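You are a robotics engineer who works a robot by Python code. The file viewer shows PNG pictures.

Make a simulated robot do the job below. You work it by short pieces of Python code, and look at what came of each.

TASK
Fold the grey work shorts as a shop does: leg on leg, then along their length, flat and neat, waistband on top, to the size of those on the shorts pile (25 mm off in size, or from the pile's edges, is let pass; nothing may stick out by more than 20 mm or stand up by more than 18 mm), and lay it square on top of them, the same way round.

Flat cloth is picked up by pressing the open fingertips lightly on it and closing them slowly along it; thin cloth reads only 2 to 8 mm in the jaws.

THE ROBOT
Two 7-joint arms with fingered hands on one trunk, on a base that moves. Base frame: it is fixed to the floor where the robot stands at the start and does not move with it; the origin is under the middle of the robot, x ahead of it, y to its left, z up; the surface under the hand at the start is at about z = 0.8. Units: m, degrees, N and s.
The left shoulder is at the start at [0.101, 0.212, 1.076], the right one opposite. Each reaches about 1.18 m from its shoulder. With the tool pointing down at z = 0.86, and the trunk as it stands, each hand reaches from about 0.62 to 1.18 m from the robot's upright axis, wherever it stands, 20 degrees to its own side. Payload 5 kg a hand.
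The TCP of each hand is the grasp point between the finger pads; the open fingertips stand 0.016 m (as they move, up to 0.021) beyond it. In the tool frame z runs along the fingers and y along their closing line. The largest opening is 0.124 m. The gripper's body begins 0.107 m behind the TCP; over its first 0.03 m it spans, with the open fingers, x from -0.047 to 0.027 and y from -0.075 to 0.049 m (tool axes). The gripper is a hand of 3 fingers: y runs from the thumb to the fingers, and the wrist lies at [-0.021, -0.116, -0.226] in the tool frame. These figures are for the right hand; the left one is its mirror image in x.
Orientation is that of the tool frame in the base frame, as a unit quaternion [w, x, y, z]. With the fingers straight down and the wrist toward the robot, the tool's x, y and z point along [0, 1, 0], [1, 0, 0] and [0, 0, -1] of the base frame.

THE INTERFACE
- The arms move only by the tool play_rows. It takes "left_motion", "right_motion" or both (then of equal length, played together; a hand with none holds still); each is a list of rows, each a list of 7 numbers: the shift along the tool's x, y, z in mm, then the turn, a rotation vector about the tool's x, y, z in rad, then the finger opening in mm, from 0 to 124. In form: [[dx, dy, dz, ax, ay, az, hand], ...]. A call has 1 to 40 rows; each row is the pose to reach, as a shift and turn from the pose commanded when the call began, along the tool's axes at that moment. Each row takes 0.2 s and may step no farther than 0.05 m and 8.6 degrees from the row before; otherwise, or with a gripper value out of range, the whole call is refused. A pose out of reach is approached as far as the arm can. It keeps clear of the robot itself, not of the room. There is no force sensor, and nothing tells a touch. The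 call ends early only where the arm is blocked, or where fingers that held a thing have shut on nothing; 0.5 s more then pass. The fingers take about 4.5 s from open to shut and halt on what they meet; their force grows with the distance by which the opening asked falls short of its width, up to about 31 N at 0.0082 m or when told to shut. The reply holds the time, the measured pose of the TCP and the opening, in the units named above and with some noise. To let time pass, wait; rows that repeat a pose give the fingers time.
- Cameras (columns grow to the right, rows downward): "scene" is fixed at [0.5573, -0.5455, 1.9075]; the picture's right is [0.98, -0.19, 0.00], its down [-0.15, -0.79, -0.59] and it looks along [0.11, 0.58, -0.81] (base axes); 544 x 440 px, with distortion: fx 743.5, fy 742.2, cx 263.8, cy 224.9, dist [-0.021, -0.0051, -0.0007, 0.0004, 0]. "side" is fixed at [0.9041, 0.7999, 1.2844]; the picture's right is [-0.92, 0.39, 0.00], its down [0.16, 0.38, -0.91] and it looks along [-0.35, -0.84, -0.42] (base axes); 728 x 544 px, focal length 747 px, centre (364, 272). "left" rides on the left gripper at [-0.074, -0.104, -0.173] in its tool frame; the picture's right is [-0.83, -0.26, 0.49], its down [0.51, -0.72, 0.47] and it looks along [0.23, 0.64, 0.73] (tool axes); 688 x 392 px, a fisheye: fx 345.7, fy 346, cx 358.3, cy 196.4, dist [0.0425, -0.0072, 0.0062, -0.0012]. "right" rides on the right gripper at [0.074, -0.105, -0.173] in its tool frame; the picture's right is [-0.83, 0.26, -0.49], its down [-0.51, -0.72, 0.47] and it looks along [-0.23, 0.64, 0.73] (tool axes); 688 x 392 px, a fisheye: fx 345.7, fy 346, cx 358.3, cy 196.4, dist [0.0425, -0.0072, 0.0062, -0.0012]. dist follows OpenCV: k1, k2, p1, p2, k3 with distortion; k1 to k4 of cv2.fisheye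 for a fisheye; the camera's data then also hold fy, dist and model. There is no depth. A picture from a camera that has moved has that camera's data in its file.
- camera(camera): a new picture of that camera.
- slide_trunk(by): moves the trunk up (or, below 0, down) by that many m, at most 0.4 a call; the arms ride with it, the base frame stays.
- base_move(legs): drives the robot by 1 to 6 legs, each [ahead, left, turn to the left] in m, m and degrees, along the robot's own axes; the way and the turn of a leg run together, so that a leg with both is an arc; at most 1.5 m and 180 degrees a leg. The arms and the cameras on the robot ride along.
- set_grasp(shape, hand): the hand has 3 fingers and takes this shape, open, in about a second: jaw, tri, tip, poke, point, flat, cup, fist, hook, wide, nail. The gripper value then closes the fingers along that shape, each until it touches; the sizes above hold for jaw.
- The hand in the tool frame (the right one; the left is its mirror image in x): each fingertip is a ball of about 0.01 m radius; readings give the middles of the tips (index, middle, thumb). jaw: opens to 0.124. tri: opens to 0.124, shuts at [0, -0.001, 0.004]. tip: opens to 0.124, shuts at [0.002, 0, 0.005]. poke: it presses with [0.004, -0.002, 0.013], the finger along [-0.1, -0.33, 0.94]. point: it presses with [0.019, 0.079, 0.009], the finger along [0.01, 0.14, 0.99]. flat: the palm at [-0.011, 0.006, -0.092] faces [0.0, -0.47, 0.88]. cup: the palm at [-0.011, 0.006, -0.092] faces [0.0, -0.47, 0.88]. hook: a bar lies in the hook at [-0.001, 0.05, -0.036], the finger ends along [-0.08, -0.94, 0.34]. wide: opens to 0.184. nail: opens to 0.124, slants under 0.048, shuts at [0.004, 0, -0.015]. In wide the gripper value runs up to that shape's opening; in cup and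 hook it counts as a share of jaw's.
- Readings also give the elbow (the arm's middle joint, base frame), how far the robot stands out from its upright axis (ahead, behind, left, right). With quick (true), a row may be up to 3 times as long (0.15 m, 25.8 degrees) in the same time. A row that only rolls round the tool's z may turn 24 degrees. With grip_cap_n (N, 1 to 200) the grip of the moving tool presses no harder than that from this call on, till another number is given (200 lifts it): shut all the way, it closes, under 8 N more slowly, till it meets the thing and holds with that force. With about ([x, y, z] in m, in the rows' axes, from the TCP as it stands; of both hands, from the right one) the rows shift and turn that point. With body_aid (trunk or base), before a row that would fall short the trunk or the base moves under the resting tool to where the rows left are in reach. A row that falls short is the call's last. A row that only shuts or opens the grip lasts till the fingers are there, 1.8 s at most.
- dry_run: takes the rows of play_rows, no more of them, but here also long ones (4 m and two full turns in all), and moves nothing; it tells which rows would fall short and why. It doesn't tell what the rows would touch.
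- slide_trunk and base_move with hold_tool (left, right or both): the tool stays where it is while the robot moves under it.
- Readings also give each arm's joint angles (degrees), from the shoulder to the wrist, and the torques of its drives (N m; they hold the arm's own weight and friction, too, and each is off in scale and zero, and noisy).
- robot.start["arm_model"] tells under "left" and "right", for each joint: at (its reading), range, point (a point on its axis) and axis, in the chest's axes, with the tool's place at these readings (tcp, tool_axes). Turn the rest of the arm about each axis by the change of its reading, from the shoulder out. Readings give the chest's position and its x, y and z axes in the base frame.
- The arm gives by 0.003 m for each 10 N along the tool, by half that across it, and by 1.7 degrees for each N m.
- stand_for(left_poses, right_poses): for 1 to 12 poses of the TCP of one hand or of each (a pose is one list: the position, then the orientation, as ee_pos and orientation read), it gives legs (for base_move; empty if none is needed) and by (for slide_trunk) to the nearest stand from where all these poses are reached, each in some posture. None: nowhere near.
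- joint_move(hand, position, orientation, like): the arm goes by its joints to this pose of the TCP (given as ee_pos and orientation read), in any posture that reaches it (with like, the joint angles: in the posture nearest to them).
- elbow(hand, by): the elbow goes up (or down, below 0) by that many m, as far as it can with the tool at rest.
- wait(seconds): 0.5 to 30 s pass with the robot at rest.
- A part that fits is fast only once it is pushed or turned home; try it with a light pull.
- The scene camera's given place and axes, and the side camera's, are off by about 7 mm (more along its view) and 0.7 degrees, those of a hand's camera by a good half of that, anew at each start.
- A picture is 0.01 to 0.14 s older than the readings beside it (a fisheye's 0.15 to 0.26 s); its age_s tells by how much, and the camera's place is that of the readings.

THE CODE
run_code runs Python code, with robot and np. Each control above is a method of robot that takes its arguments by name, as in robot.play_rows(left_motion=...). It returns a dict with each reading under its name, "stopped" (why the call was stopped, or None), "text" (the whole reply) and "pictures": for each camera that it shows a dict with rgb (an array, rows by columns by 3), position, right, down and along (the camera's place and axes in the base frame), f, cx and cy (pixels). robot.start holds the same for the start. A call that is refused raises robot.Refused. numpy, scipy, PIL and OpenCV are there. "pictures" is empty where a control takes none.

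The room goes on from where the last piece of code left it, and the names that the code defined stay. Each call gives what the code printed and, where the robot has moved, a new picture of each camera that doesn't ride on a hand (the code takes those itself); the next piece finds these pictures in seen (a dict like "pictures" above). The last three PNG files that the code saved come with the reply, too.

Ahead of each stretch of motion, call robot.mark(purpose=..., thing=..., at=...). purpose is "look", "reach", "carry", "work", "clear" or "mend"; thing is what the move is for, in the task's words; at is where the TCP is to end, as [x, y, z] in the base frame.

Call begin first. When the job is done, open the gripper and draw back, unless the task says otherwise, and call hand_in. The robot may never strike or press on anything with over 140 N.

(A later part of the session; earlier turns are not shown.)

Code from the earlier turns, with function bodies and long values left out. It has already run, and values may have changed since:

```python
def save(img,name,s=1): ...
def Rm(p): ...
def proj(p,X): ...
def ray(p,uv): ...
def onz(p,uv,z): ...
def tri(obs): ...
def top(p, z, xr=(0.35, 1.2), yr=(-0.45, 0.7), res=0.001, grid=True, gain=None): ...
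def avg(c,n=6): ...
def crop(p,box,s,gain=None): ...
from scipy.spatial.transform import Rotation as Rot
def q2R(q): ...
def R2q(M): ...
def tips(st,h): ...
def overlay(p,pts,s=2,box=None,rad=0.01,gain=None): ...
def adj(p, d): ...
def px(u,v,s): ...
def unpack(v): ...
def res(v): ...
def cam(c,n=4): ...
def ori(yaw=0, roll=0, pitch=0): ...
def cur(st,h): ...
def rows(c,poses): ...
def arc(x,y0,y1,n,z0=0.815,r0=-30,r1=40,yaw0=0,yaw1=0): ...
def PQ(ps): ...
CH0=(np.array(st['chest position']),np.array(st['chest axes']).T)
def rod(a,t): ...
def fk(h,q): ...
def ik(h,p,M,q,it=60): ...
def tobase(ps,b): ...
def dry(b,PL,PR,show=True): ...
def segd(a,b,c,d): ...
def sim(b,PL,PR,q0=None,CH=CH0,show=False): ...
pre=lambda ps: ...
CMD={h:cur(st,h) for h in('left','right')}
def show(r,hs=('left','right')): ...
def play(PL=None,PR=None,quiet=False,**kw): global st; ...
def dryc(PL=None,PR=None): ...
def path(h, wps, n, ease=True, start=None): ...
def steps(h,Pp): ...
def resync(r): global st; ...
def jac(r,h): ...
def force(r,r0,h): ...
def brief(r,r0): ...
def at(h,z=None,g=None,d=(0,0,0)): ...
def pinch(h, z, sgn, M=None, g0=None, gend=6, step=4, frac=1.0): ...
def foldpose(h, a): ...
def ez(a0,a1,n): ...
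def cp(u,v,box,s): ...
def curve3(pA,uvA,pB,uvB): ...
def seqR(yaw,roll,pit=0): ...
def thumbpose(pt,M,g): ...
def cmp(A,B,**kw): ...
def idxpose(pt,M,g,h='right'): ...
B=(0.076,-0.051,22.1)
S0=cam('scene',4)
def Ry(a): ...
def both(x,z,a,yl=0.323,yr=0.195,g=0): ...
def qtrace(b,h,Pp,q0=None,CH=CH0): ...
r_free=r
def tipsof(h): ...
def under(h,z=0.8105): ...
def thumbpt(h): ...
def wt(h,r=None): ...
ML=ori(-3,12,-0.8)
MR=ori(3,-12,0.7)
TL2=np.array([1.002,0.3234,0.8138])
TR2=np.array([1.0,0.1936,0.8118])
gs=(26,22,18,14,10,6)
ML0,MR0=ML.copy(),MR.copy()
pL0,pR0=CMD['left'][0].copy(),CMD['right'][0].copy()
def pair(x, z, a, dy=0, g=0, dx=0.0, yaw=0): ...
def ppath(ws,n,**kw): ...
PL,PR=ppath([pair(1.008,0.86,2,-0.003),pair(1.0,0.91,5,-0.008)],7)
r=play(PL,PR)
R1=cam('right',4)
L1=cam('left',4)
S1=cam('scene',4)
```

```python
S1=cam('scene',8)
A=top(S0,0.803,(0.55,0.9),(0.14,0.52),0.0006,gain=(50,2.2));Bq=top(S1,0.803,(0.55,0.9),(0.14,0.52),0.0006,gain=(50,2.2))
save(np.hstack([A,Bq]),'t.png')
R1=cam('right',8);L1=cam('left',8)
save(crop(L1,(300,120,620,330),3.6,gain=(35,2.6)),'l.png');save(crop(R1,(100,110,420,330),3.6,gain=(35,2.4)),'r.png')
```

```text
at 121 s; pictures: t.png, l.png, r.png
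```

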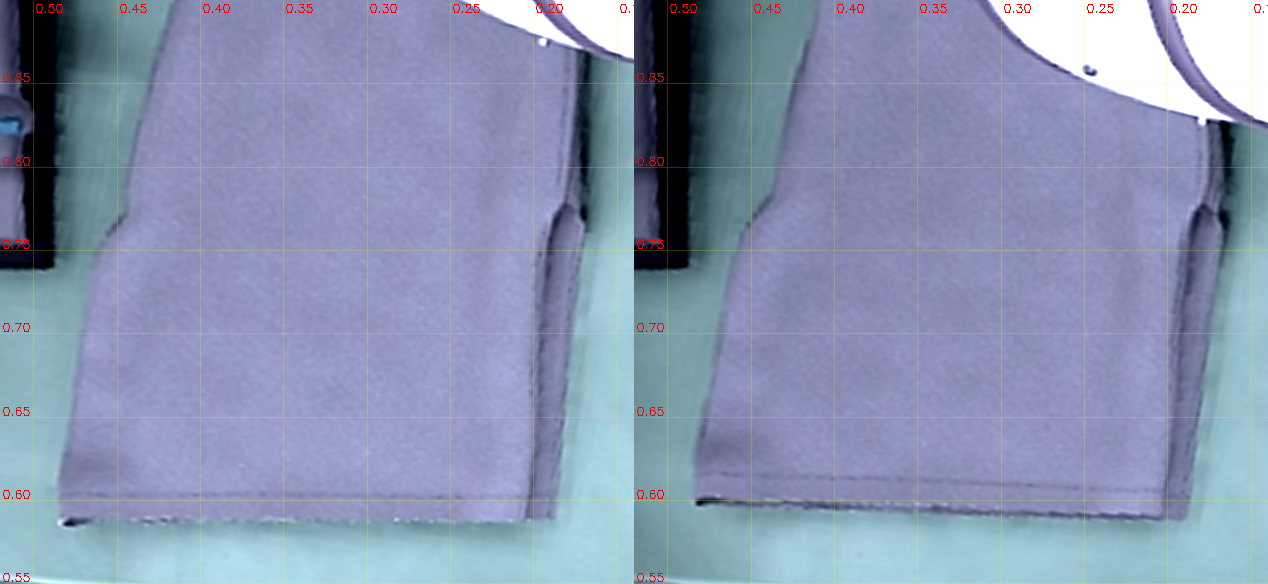

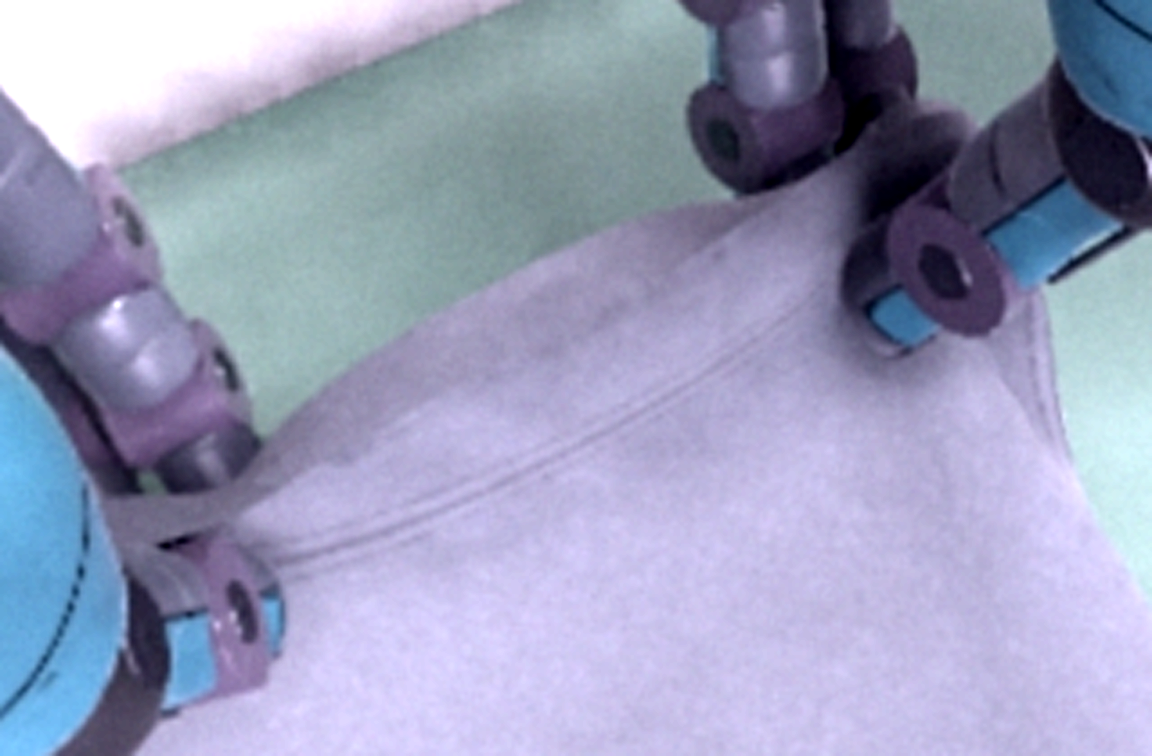

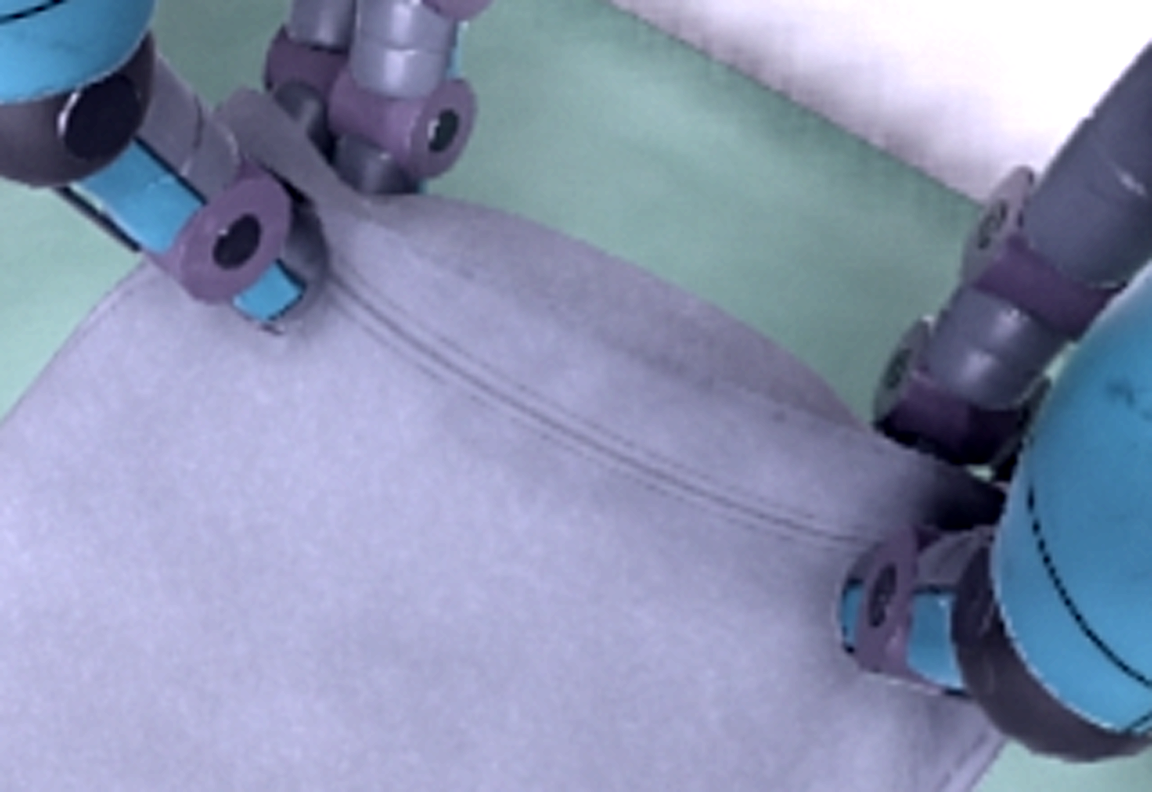

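```python
PL,PR=ppath([pair(1.025,0.965,9,-0.009,dx=-0.002),pair(1.035,1.02,14,-0.01,dx=-0.003)],9)
print(dryc(PL,PR))
r=play(PL,PR)
_=cam('left',1)
R1=cam('right',4);L1=cam('left',4)
save(np.vstack([crop(L1,(0,0,688,392),1.4,gain=(30,1.6)),crop(R1,(0,0,688,392),1.4,gain=(30,1.6))]),'l.png')
S1=cam('scene',6);save(crop(S1,(160,60,544,300),3),'s.png')
save(top(S1,0.803,(0.6,1.0),(0.12,0.56),0.0005,gain=(50,2.2)),'t.png')
```

```text
dry: every row is in reach
True
t 123.3 stopped None base [0.0759, -0.0513, 22.1] chest [0.155, -0.0165, 1.0875]
left [1.0336 0.3125 1.0207] err mm [-0.4 -0.8  0.7] deg [-0.2  0.2 -0.1] open 0.0074 elbow [0.4671, 0.483, 1.064]
   tips [[-0.0097, 0.0115, 0.0044], [0.0149, 0.0131, 0.0048], [-0.0011, -0.0093, 0.0019]] q [123.4, 20.3, -64.7, 63.3, 73.1, -58.8, 17.5] tau [52.3, 2.81, 17.88, 2.41, -0.23, 1.78, -0.23]
right [1.0361 0.1829 1.0215] err mm [ 0.1 -0.7  1.5] deg [ 0.2 -0.1  0.1] open 0.0012 elbow [0.6951, -0.297, 1.2249]
   tips [[0.0086, 0.0083, 0.0047], [-0.0153, 0.007, 0.0033], [0.0003, -0.0106, 0.0032]] q [149.8, 35.5, -109.3, 88.3, -120.7, 60.8, -94.1] tau [57.84, 0.94, 15.86, -4.81, -1.2, 0.18, -0.14]
at 124 s; pictures: scene, side, l.png, s.png, t.png
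```

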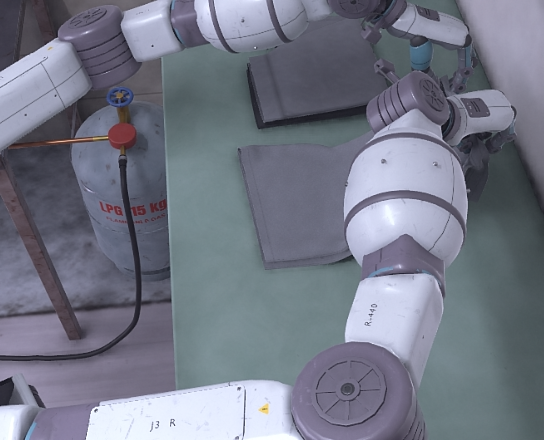

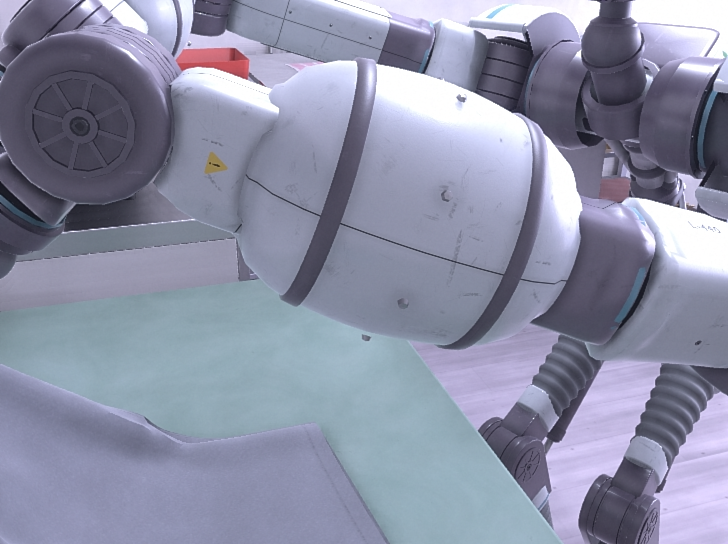

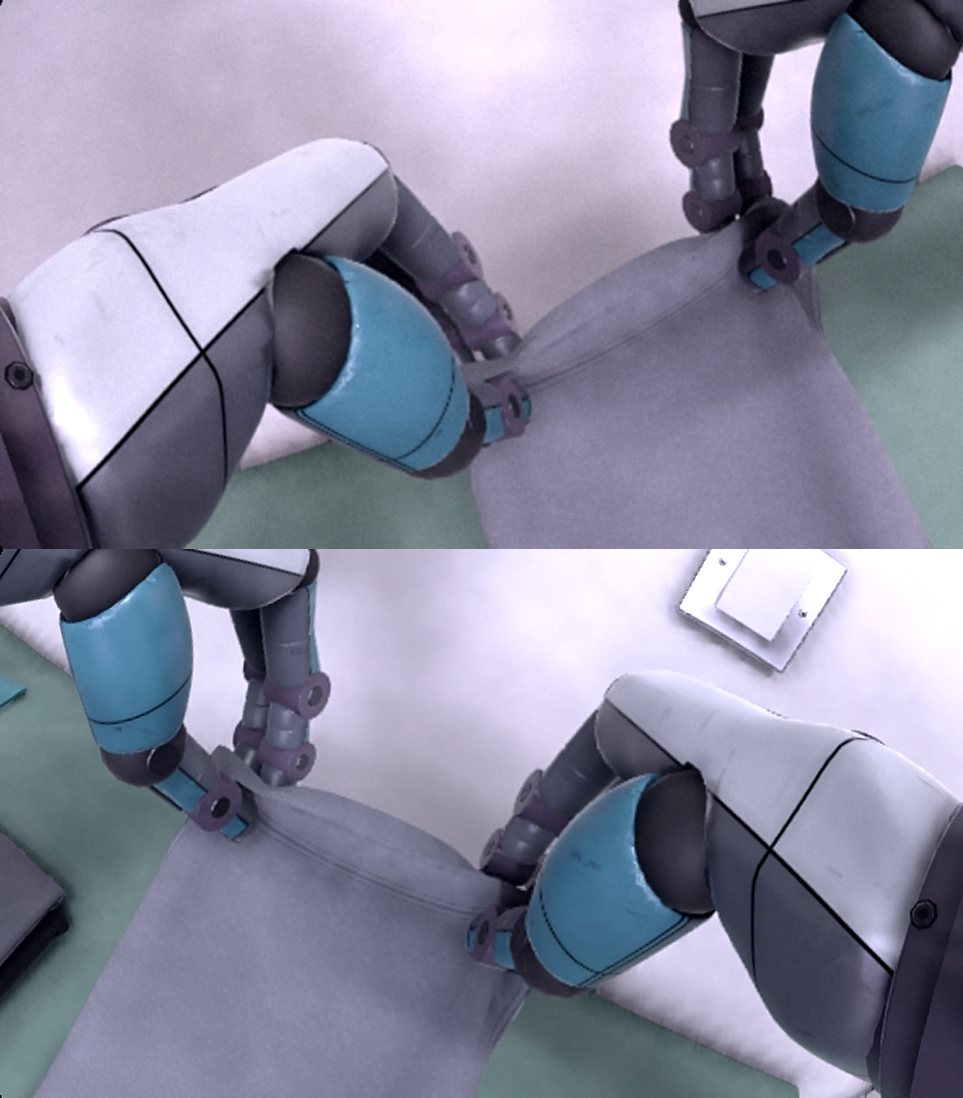

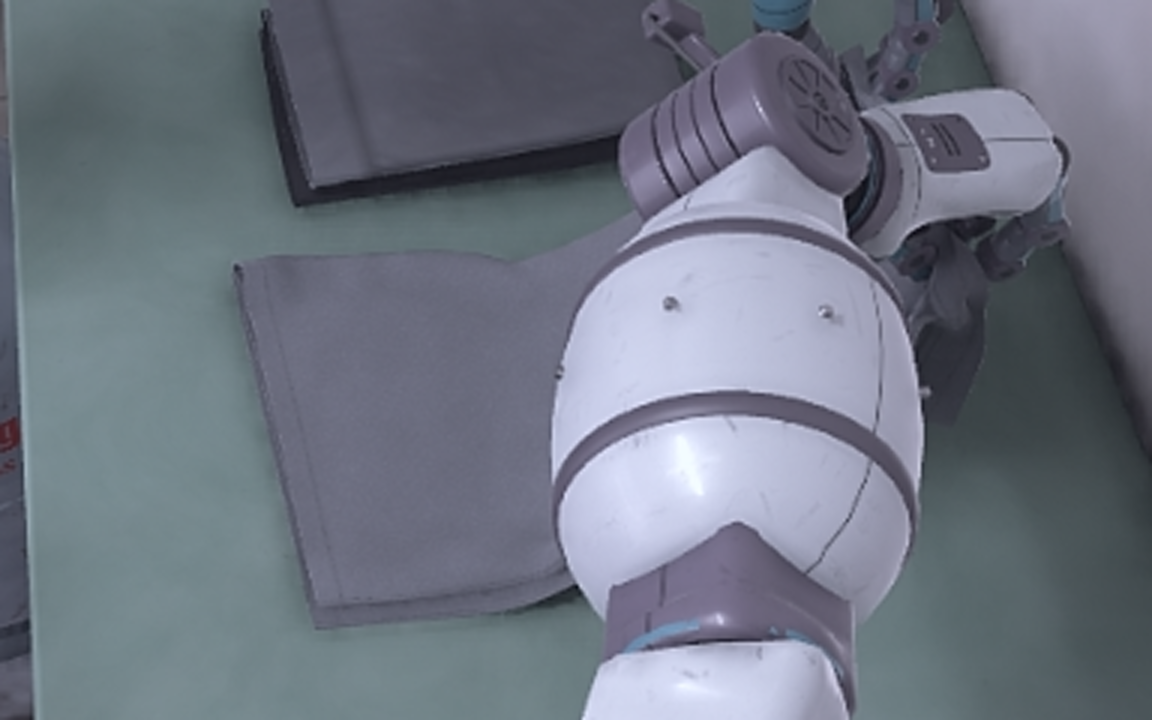

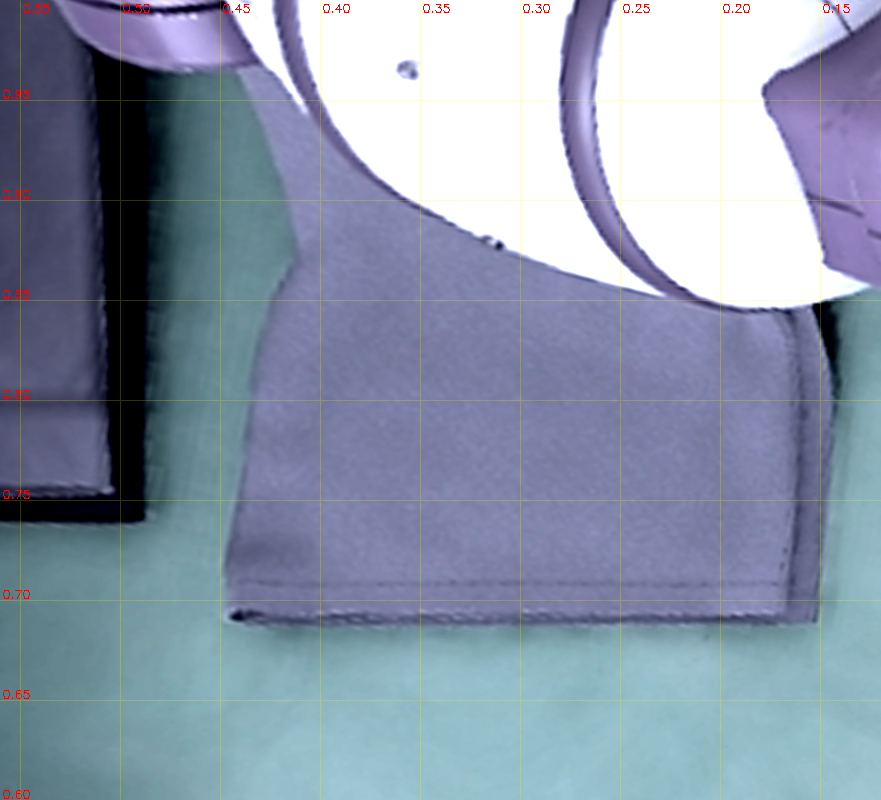

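```python
S1=cam('scene',16)
save(crop(S1,(430,50,530,220),6,gain=(20,3.0)),'s.png')
for uv in [(475,201),(466,195),(488,160),(478,140)]:
    print(uv,[onz(S1,uv,z).round(3) for z in (0.803,0.85,0.9,0.95,1.0)])
print(wt('right'),proj(S1,wt('right')),proj(S1,wt('left')))
D1=cam('side',8);save(crop(D1,(0,300,420,544),2.8,gain=(60,2.0)),'d.png')
R1=cam('right',8);L1=cam('left',8)
save(np.vstack([crop(L1,(300,120,620,330),3.0,gain=(35,2.6)),crop(R1,(100,110,420,330),3.0,gain=(35,2.4))]),'r.png')
```

```text
(475, 201) [array([[1.107, 0.226, 0.803]]), array([[1.084, 0.194, 0.85 ]]), array([[1.059, 0.159, 0.9  ]]), array([[1.034, 0.124, 0.95 ]]), array([[1.009, 0.089, 1.   ]])]
(466, 195) [array([[1.095, 0.243, 0.803]]), array([[1.072, 0.21 , 0.85 ]]), array([[1.048, 0.174, 0.9  ]]), array([[1.024, 0.139, 0.95 ]]), array([[0.999, 0.103, 1.   ]])]
(488, 160) [array([[1.168, 0.318, 0.803]]), array([[1.142, 0.282, 0.85 ]]), array([[1.115, 0.243, 0.9  ]]), array([[1.087, 0.204, 0.95 ]]), array([[1.059, 0.165, 1.   ]])]
(478, 140) [array([[1.168, 0.373, 0.803]]), array([[1.142, 0.334, 0.85 ]]), array([[1.114, 0.292, 0.9  ]]), array([[1.087, 0.251, 0.95 ]]), array([[1.059, 0.209, 1.   ]])]
[[1.04435736 0.19271256 1.02081468]
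 [1.04521311 0.16902402 1.01721183]
 [1.02659727 0.18332989 1.0158252 ]] [[476.02082603 140.04551029]
 [481.26981542 152.26467182]
 [466.9132118  147.95562281]] [[453.52026834  93.44129136]
 [450.56626599  85.59060093]
 [439.96159061  92.62835293]]
at 124 s; pictures: s.png, d.png, r.png
```

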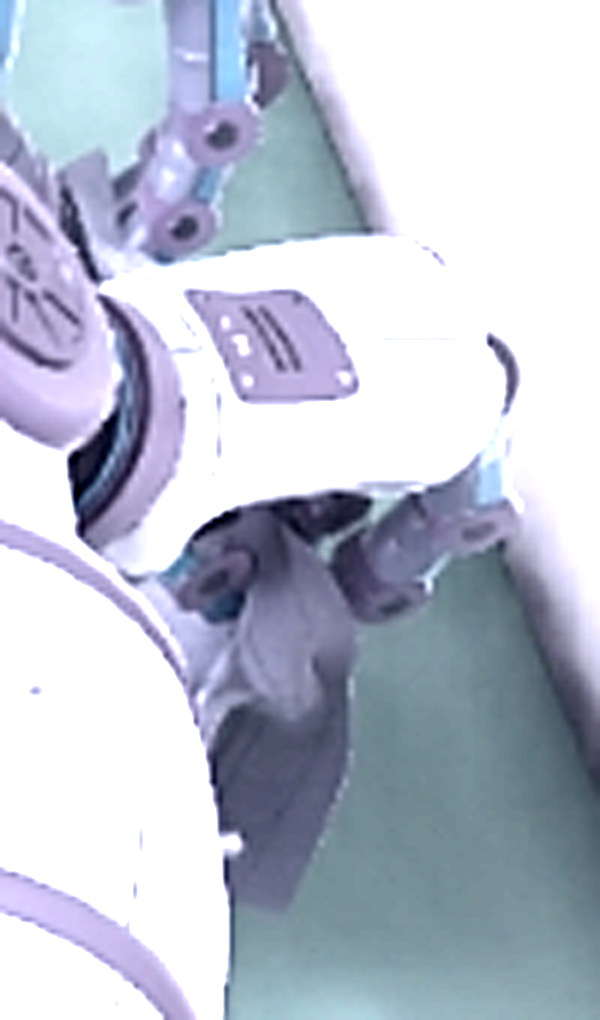

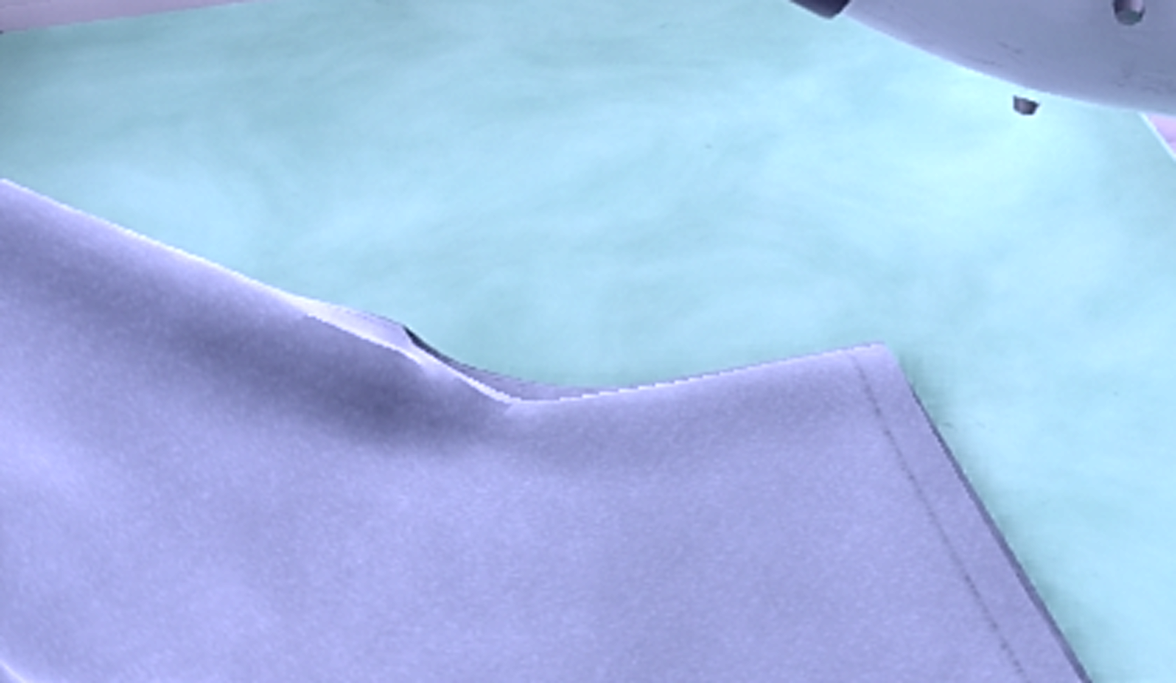

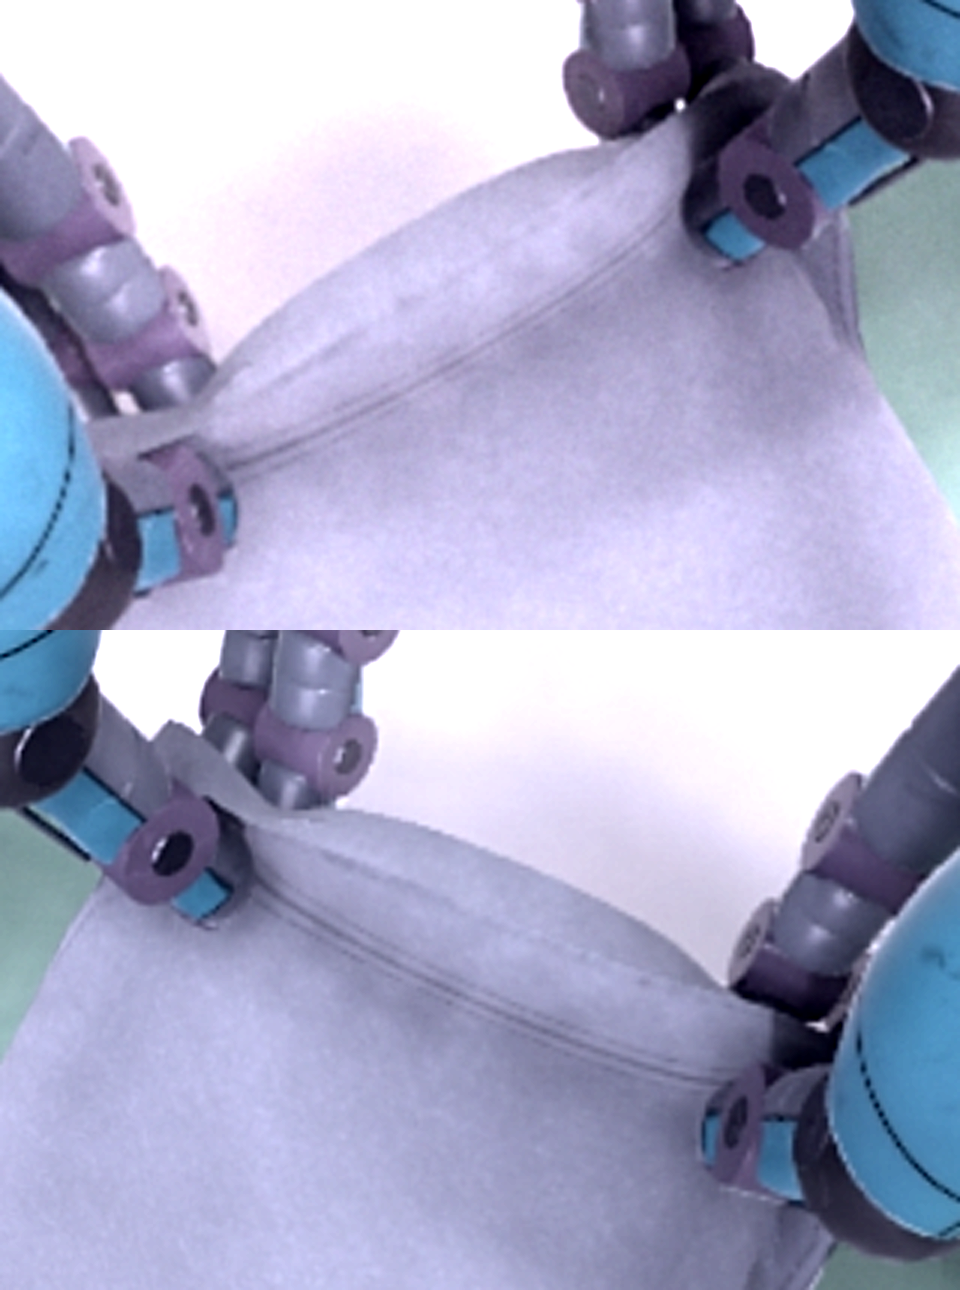

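```python
PL,PR=ppath([pair(0.96,1.03,20,-0.022,dx=-0.003),pair(0.88,1.02,26,-0.033,dx=-0.002),pair(0.82,0.975,31,-0.035,dx=-0.002)],12)
print(dryc(PL,PR)); print(sim(B,PL,PR))
r=play(PL,PR)
_=cam('left',1)
R1=cam('right',4);L1=cam('left',4)
save(np.vstack([crop(L1,(0,0,688,392),1.4,gain=(30,1.6)),crop(R1,(0,0,688,392),1.4,gain=(30,1.6))]),'l.png')
S1=cam('scene',6);save(crop(S1,(160,60,544,300),3),'s.png')
D1=cam('side',4);save(crop(D1,(0,0,728,544),1.5),'d.png')
```

```text
dry: every row is in reach
True
Lerr 0.000 Lmarg 29 Rerr 0.000 Rmarg 11 dist 0.07
t 126.4 stopped None base [0.0759, -0.0513, 22.1] chest [0.1552, -0.0163, 1.0877]
left [0.8193 0.2883 0.9752] err mm [-0.7  0.   0.2] deg [-0.2  0.2 -0. ] open 0.0021 elbow [0.2763, 0.617, 0.974]
   tips [[-0.0092, 0.0103, 0.0056], [0.0151, 0.0096, 0.0039], [-0.001, -0.0075, 0.0034]] q [106.8, 47.3, -61.3, 115.4, 46.9, -49.4, 47.5] tau [38.21, 7.11, 20.2, 0.75, -0.85, 1.4, -0.19]
right [0.82   0.159  0.9755] err mm [0.  0.4 0.5] deg [ 0.1  0.2 -0. ] open 0.0009 elbow [0.685, -0.3321, 1.23]
   tips [[0.0086, 0.0083, 0.0047], [-0.0153, 0.007, 0.0033], [0.0003, -0.0106, 0.0032]] q [152.2, 39.4, -114.7, 128.4, -148.4, 86.3, -62.8] tau [44.76, 0.76, 14.97, -1.98, -1.56, 0.85, -0.16]
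at 127 s; pictures: scene, side, l.png, s.png, d.png
```

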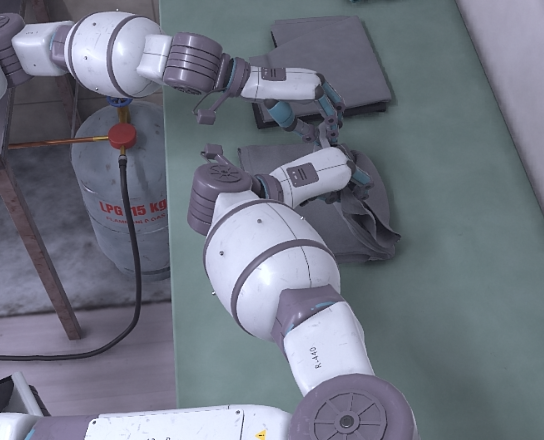

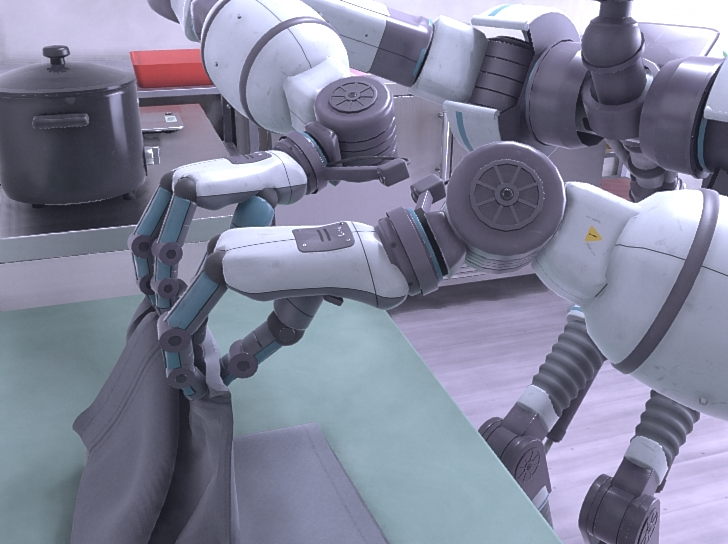

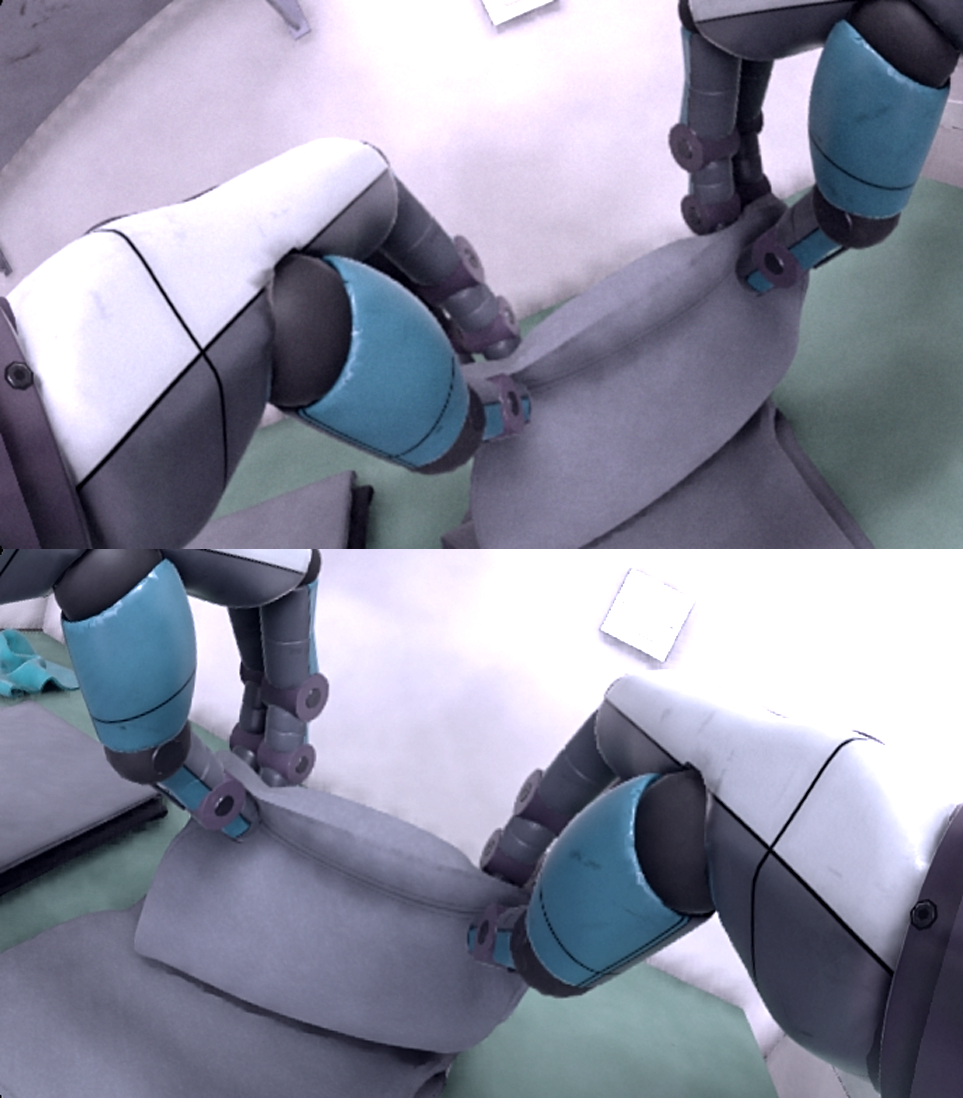

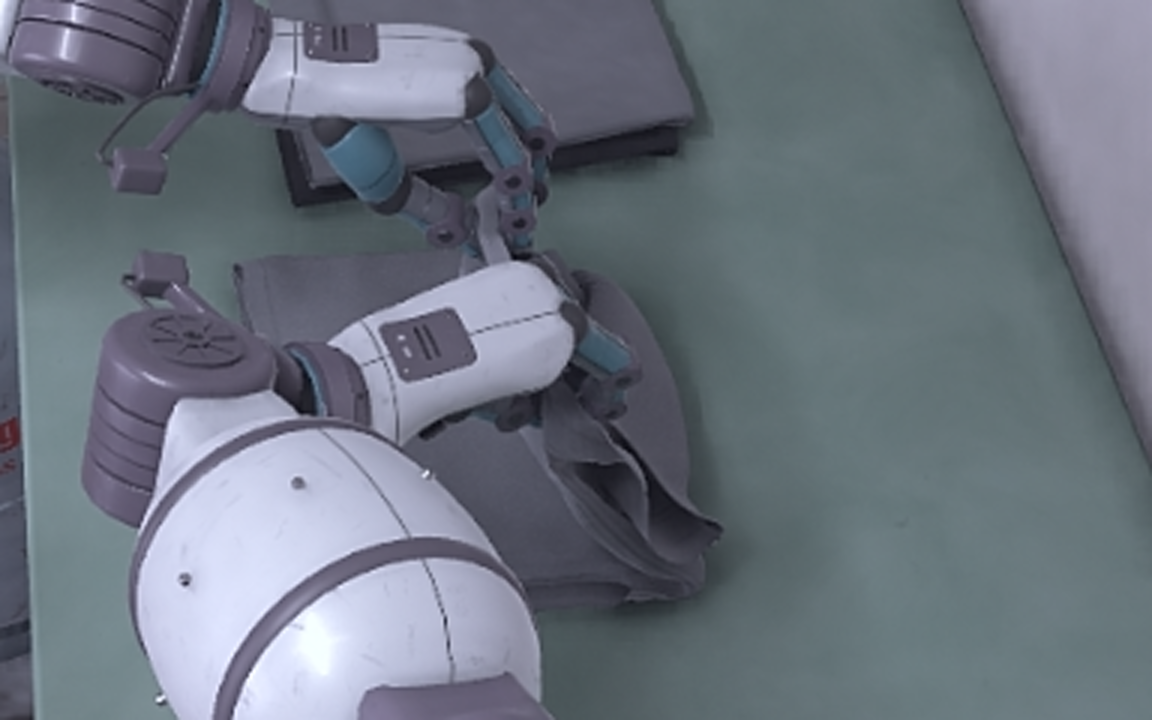

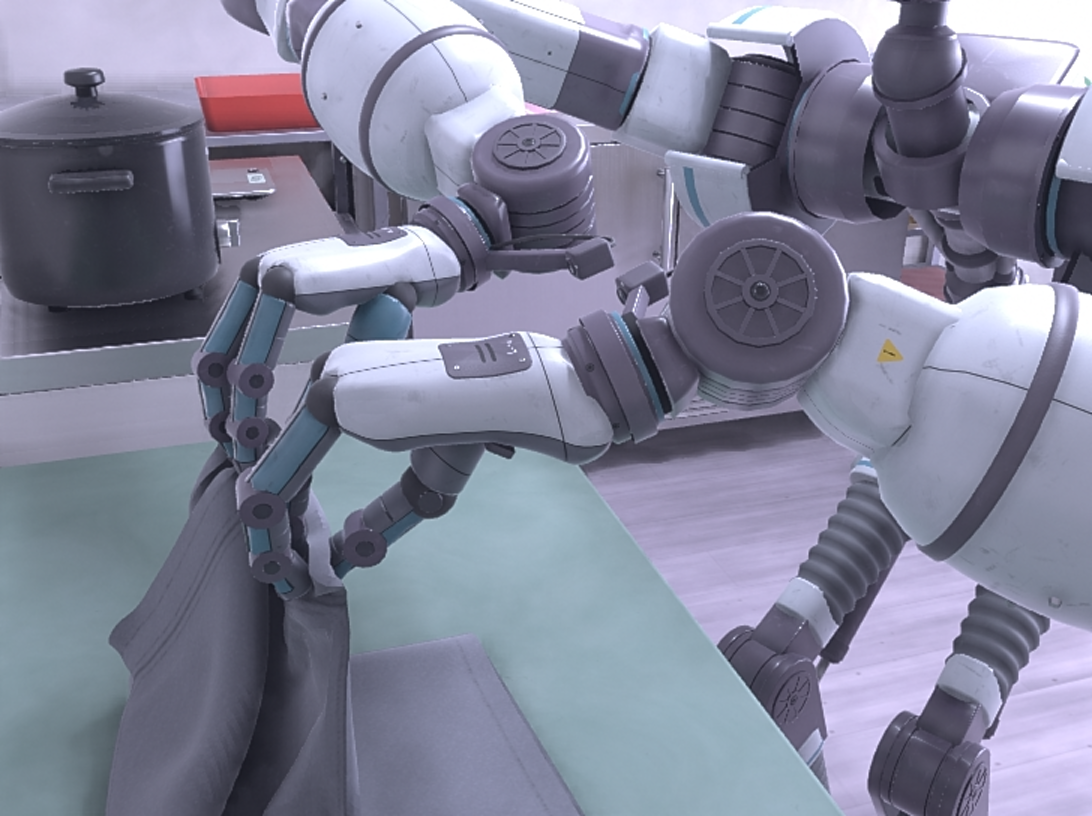

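```python
ws=[pair(0.76,0.92,35,-0.035,dx=-0.001),pair(0.70,0.87,39,-0.035,dx=-0.001),pair(0.66,0.84,40,-0.035,dx=-0.001),pair(0.61,0.85,40,-0.035,dx=-0.001)]
qtrace(B,'left',[w[0] for w in ws]);qtrace(B,'right',[w[1] for w in ws])
print(dryc([w[0] for w in ws],[w[1] for w in ws]))
save(crop(cam('scene',4),(0,0,160,300),3,gain=(0,1.6)),'s.png')
```

```text
[0.76 0.29 0.92] e0.000 [ 95.  53. -57. 125.  35. -45.  52.] elb [0.21 0.62 0.93] wr [0.55 0.36 1.04]
[0.7  0.29 0.87] e0.000 [ 81.  59. -53. 132.  21. -39.  58.] elb [0.13 0.63 0.9 ] wr [0.48 0.36 0.97]
[0.66 0.29 0.84] e0.000 [ 71.  62. -49. 136.  13. -36.  62.] elb [0.08 0.62 0.88] wr [0.44 0.36 0.94]
[0.61 0.29 0.85] e0.000 [ 65.  68. -44. 142.  11. -36.  65.] elb [0.04 0.63 0.91] wr [0.39 0.36 0.95]
[0.76 0.16 0.92] e0.000 [ 143.   36. -114.  135. -159.  100.  -58.] elb [ 0.71 -0.3   1.17] wr [0.54 0.09 1.03]
[0.7  0.16 0.87] e0.000 [ 151.   20. -131.  140. -157.  108.  -35.] elb [ 0.7  -0.18  1.24] wr [0.47 0.09 0.96]
[0.66 0.16 0.84] e0.000 [ 154.    7. -139.  141. -150.  110.  -19.] elb [ 0.67 -0.08  1.27] wr [0.43 0.09 0.93]
[0.61 0.16 0.85] e0.024 [ 157.   -2. -137.  142. -139.  112.   -9.] elb [ 0.63 -0.01  1.3 ] wr [0.39 0.1  0.94]
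dry: right hand would fall short: row 4 (row 4: joint 4, 6 at its end (1 is at the shoulder); short by 0.01 m and 0.0 degrees; the last pose is in reach with the trunk moved by 0.05 m; with body_aid the robot looks for a place from which the rows are in reach)
False
at 127 s; pictures: scene, side, s.png
```

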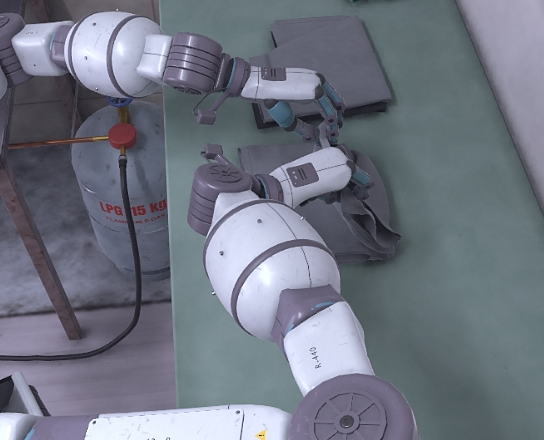

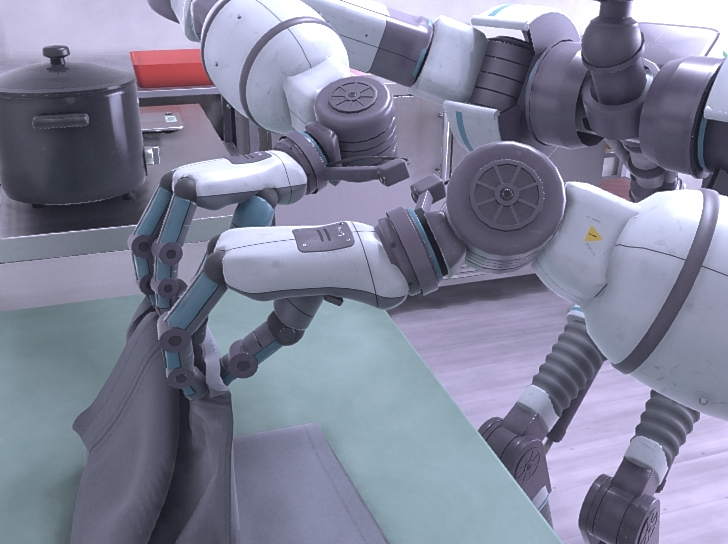

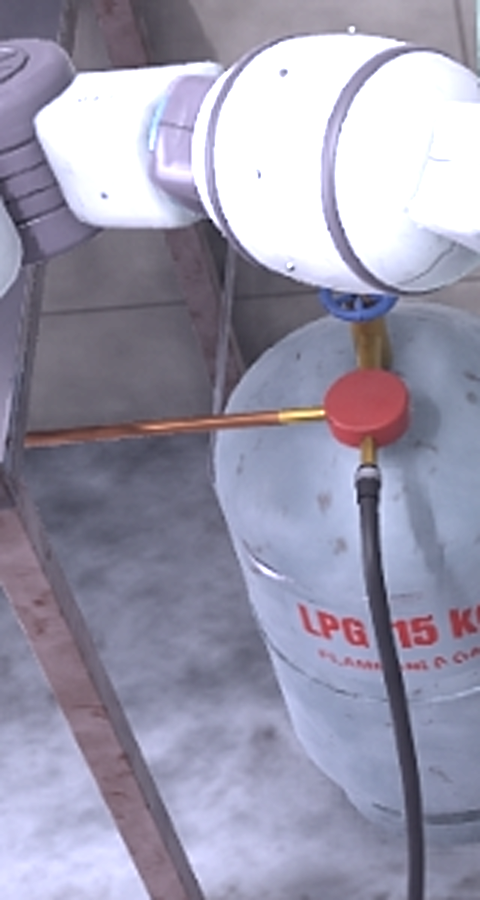

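```python
r=robot.slide_trunk(by=0.12,hold_tool='both');show(r);print(r['chest axes'],r['trunk travel left (down, up)'],r['stands out'])
keep={h:CMD[h] for h in CMD};resync(r)
def chest(r):
    b=r['robot x, y, heading'];Z=Rot.from_euler('z',b[2],degrees=True).as_matrix()
    return (Z.T@(np.array(r['chest position'])-[b[0],b[1],0]),Z.T@np.array(r['chest axes']).T)
CH1=chest(r);print(CH1,CH0)
qtrace(B,'left',[w[0] for w in ws],CH=CH1);qtrace(B,'right',[w[1] for w in ws],CH=CH1)
print(dryc([w[0] for w in ws],[w[1] for w in ws]))
```

```text
t 129.3 stopped None base [0.0759, -0.0513, 22.1] chest [0.1353, -0.0242, 1.1986]
left [0.8199 0.2882 0.9747] err mm [-0.1 -0.1 -0.3] deg [ 0.2 -0.1 -0. ] open 0.0018 elbow [0.246, 0.5999, 1.0412]
   tips [[-0.0092, 0.0103, 0.0056], [0.0151, 0.0096, 0.0039], [-0.001, -0.0075, 0.0034]] q [93.5, 46.8, -66.0, 111.5, 36.5, -40.2, 49.7] tau [37.96, 9.54, 20.39, 3.91, -0.64, 1.35, -0.15]
right [0.8203 0.1586 0.9752] err mm [ 0.3 -0.   0.2] deg [ 0.   0.3 -0.1] open 0.0009 elbow [0.689, -0.307, 1.2922]
   tips [[0.0086, 0.0083, 0.0047], [-0.0153, 0.007, 0.0033], [0.0003, -0.0106, 0.0032]] q [138.3, 36.0, -122.2, 124.5, -159.4, 84.8, -55.1] tau [48.54, 2.68, 14.79, -0.47, -1.35, 1.09, -0.23]
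[[0.7974, 0.3203, -0.5115], [-0.3728, 0.9279, 0.0], [0.4746, 0.1907, 0.8593]] [-0.384, 0.179] [0.86, 0.28, 0.63, 0.56]
(array([0.06523148, 0.0027612 , 1.1986    ]), array([[ 0.85931856,  0.00368862,  0.51147646],
       [-0.00323411,  0.99998232, -0.00186703],
       [-0.5115    ,  0.        ,  0.8593    ]])) (array([ 0.0852, -0.    ,  1.0882]), array([[ 0.8022,  0.    ,  0.5971],
       [ 0.    ,  1.    ,  0.    ],
       [-0.5971,  0.    ,  0.8022]]))
[0.76 0.29 0.92] e0.000 [ 80.  51. -60. 119.  23. -36.  55.] elb [0.18 0.6  0.99] wr [0.55 0.36 1.04]
[0.7  0.29 0.87] e0.000 [ 64.  55. -53. 124.   8. -31.  60.] elb [0.1  0.59 0.95] wr [0.48 0.36 0.97]
[0.66 0.29 0.84] e0.000 [ 54.  56. -48. 126.   1. -28.  62.] elb [0.05 0.58 0.93] wr [0.44 0.36 0.94]
[0.61 0.29 0.85] e0.000 [ 46.  61. -42. 133.  -1. -28.  64.] elb [0.01 0.59 0.95] wr [0.39 0.36 0.95]
[0.76 0.16 0.92] e0.007 [ 141.   25. -135.  129. -162.   94.  -38.] elb [ 0.69 -0.22  1.32] wr [0.54 0.09 1.03]
[0.7  0.16 0.87] e0.000 [ 140.    9. -145.  131. -160.  105.  -21.] elb [ 0.68 -0.1   1.31] wr [0.47 0.09 0.96]
[0.66 0.16 0.84] e0.009 [ 135.    4. -145.  132. -159.  112.  -17.] elb [ 0.67 -0.05  1.28] wr [0.43 0.09 0.93]
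[0.61 0.16 0.85] e0.023 [ 138.   -6. -145.  135. -148.  113.   -6.] elb [0.63 0.02 1.3 ] wr [0.38 0.09 0.95]
dry: every row is in reach
True
at 130 s; pictures: scene, side
```

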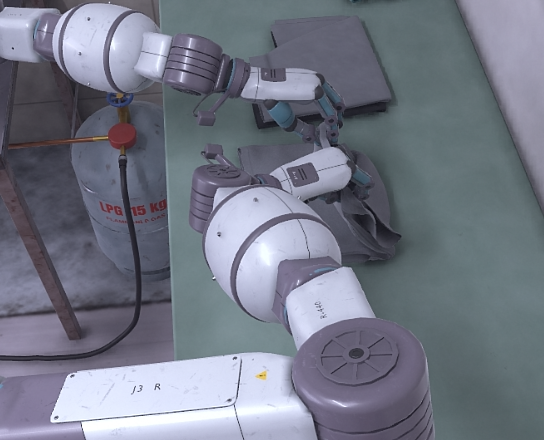

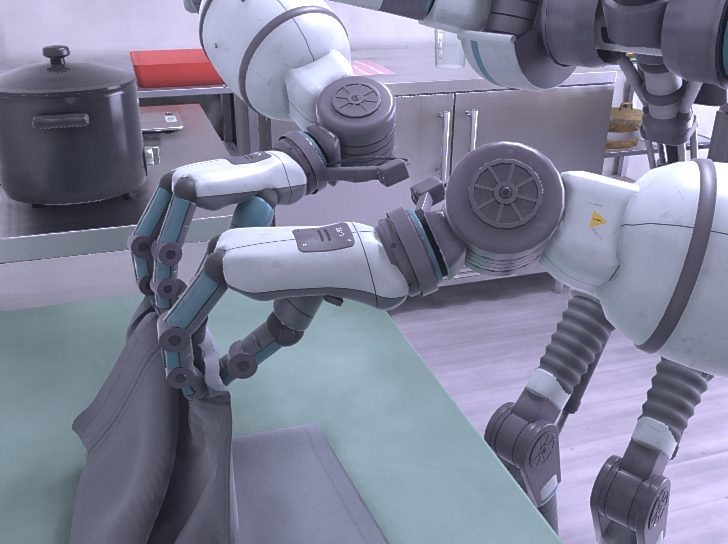

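```python
PL,PR=ppath([pair(0.755,0.918,33,-0.035,dx=-0.001),pair(0.69,0.865,35,-0.035,dx=-0.001)],9)
print(dryc(PL,PR))
r=play(PL,PR)
_=cam('left',1)
R1=cam('right',4);L1=cam('left',4)
save(np.vstack([crop(L1,(0,0,688,392),1.4,gain=(30,1.6)),crop(R1,(0,0,688,392),1.4,gain=(30,1.6))]),'l.png')
S1=cam('scene',6);save(crop(S1,(160,60,544,300),3),'s.png')
D1=cam('side',4);save(crop(D1,(0,200,560,544),2),'d.png')
```

```text
dry: every row is in reach
True
t 131.8 stopped None base [0.0759, -0.0513, 22.1] chest [0.1352, -0.0242, 1.1981]
left [0.6902 0.2877 0.8662] err mm [-0.8 -0.6  1.2] deg [-0.4  0.4  0.1] open 0.0016 elbow [0.1091, 0.608, 0.9779]
   tips [[-0.0081, 0.0101, 0.0049], [0.0151, 0.0096, 0.0039], [0.0, -0.0075, 0.0033]] q [69.8, 57.2, -59.0, 125.1, 12.1, -33.2, 61.8] tau [26.18, 16.78, 16.99, 6.53, -0.7, 1.2, -0.17]
right [0.6887 0.1586 0.8653] err mm [-0.3 -0.   0.3] deg [ 0.  -0.3  0.1] open 0.0009 elbow [0.6981, -0.1511, 1.2728]
   tips [[0.0086, 0.0083, 0.0047], [-0.0153, 0.007, 0.0033], [0.0003, -0.0106, 0.0032]] q [134.6, 16.9, -138.0, 132.2, -163.8, 105.1, -29.8] tau [45.83, 3.52, 10.81, 3.02, -1.04, 1.16, 0.07]
at 132 s; pictures: scene, side, l.png, s.png, d.png
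```

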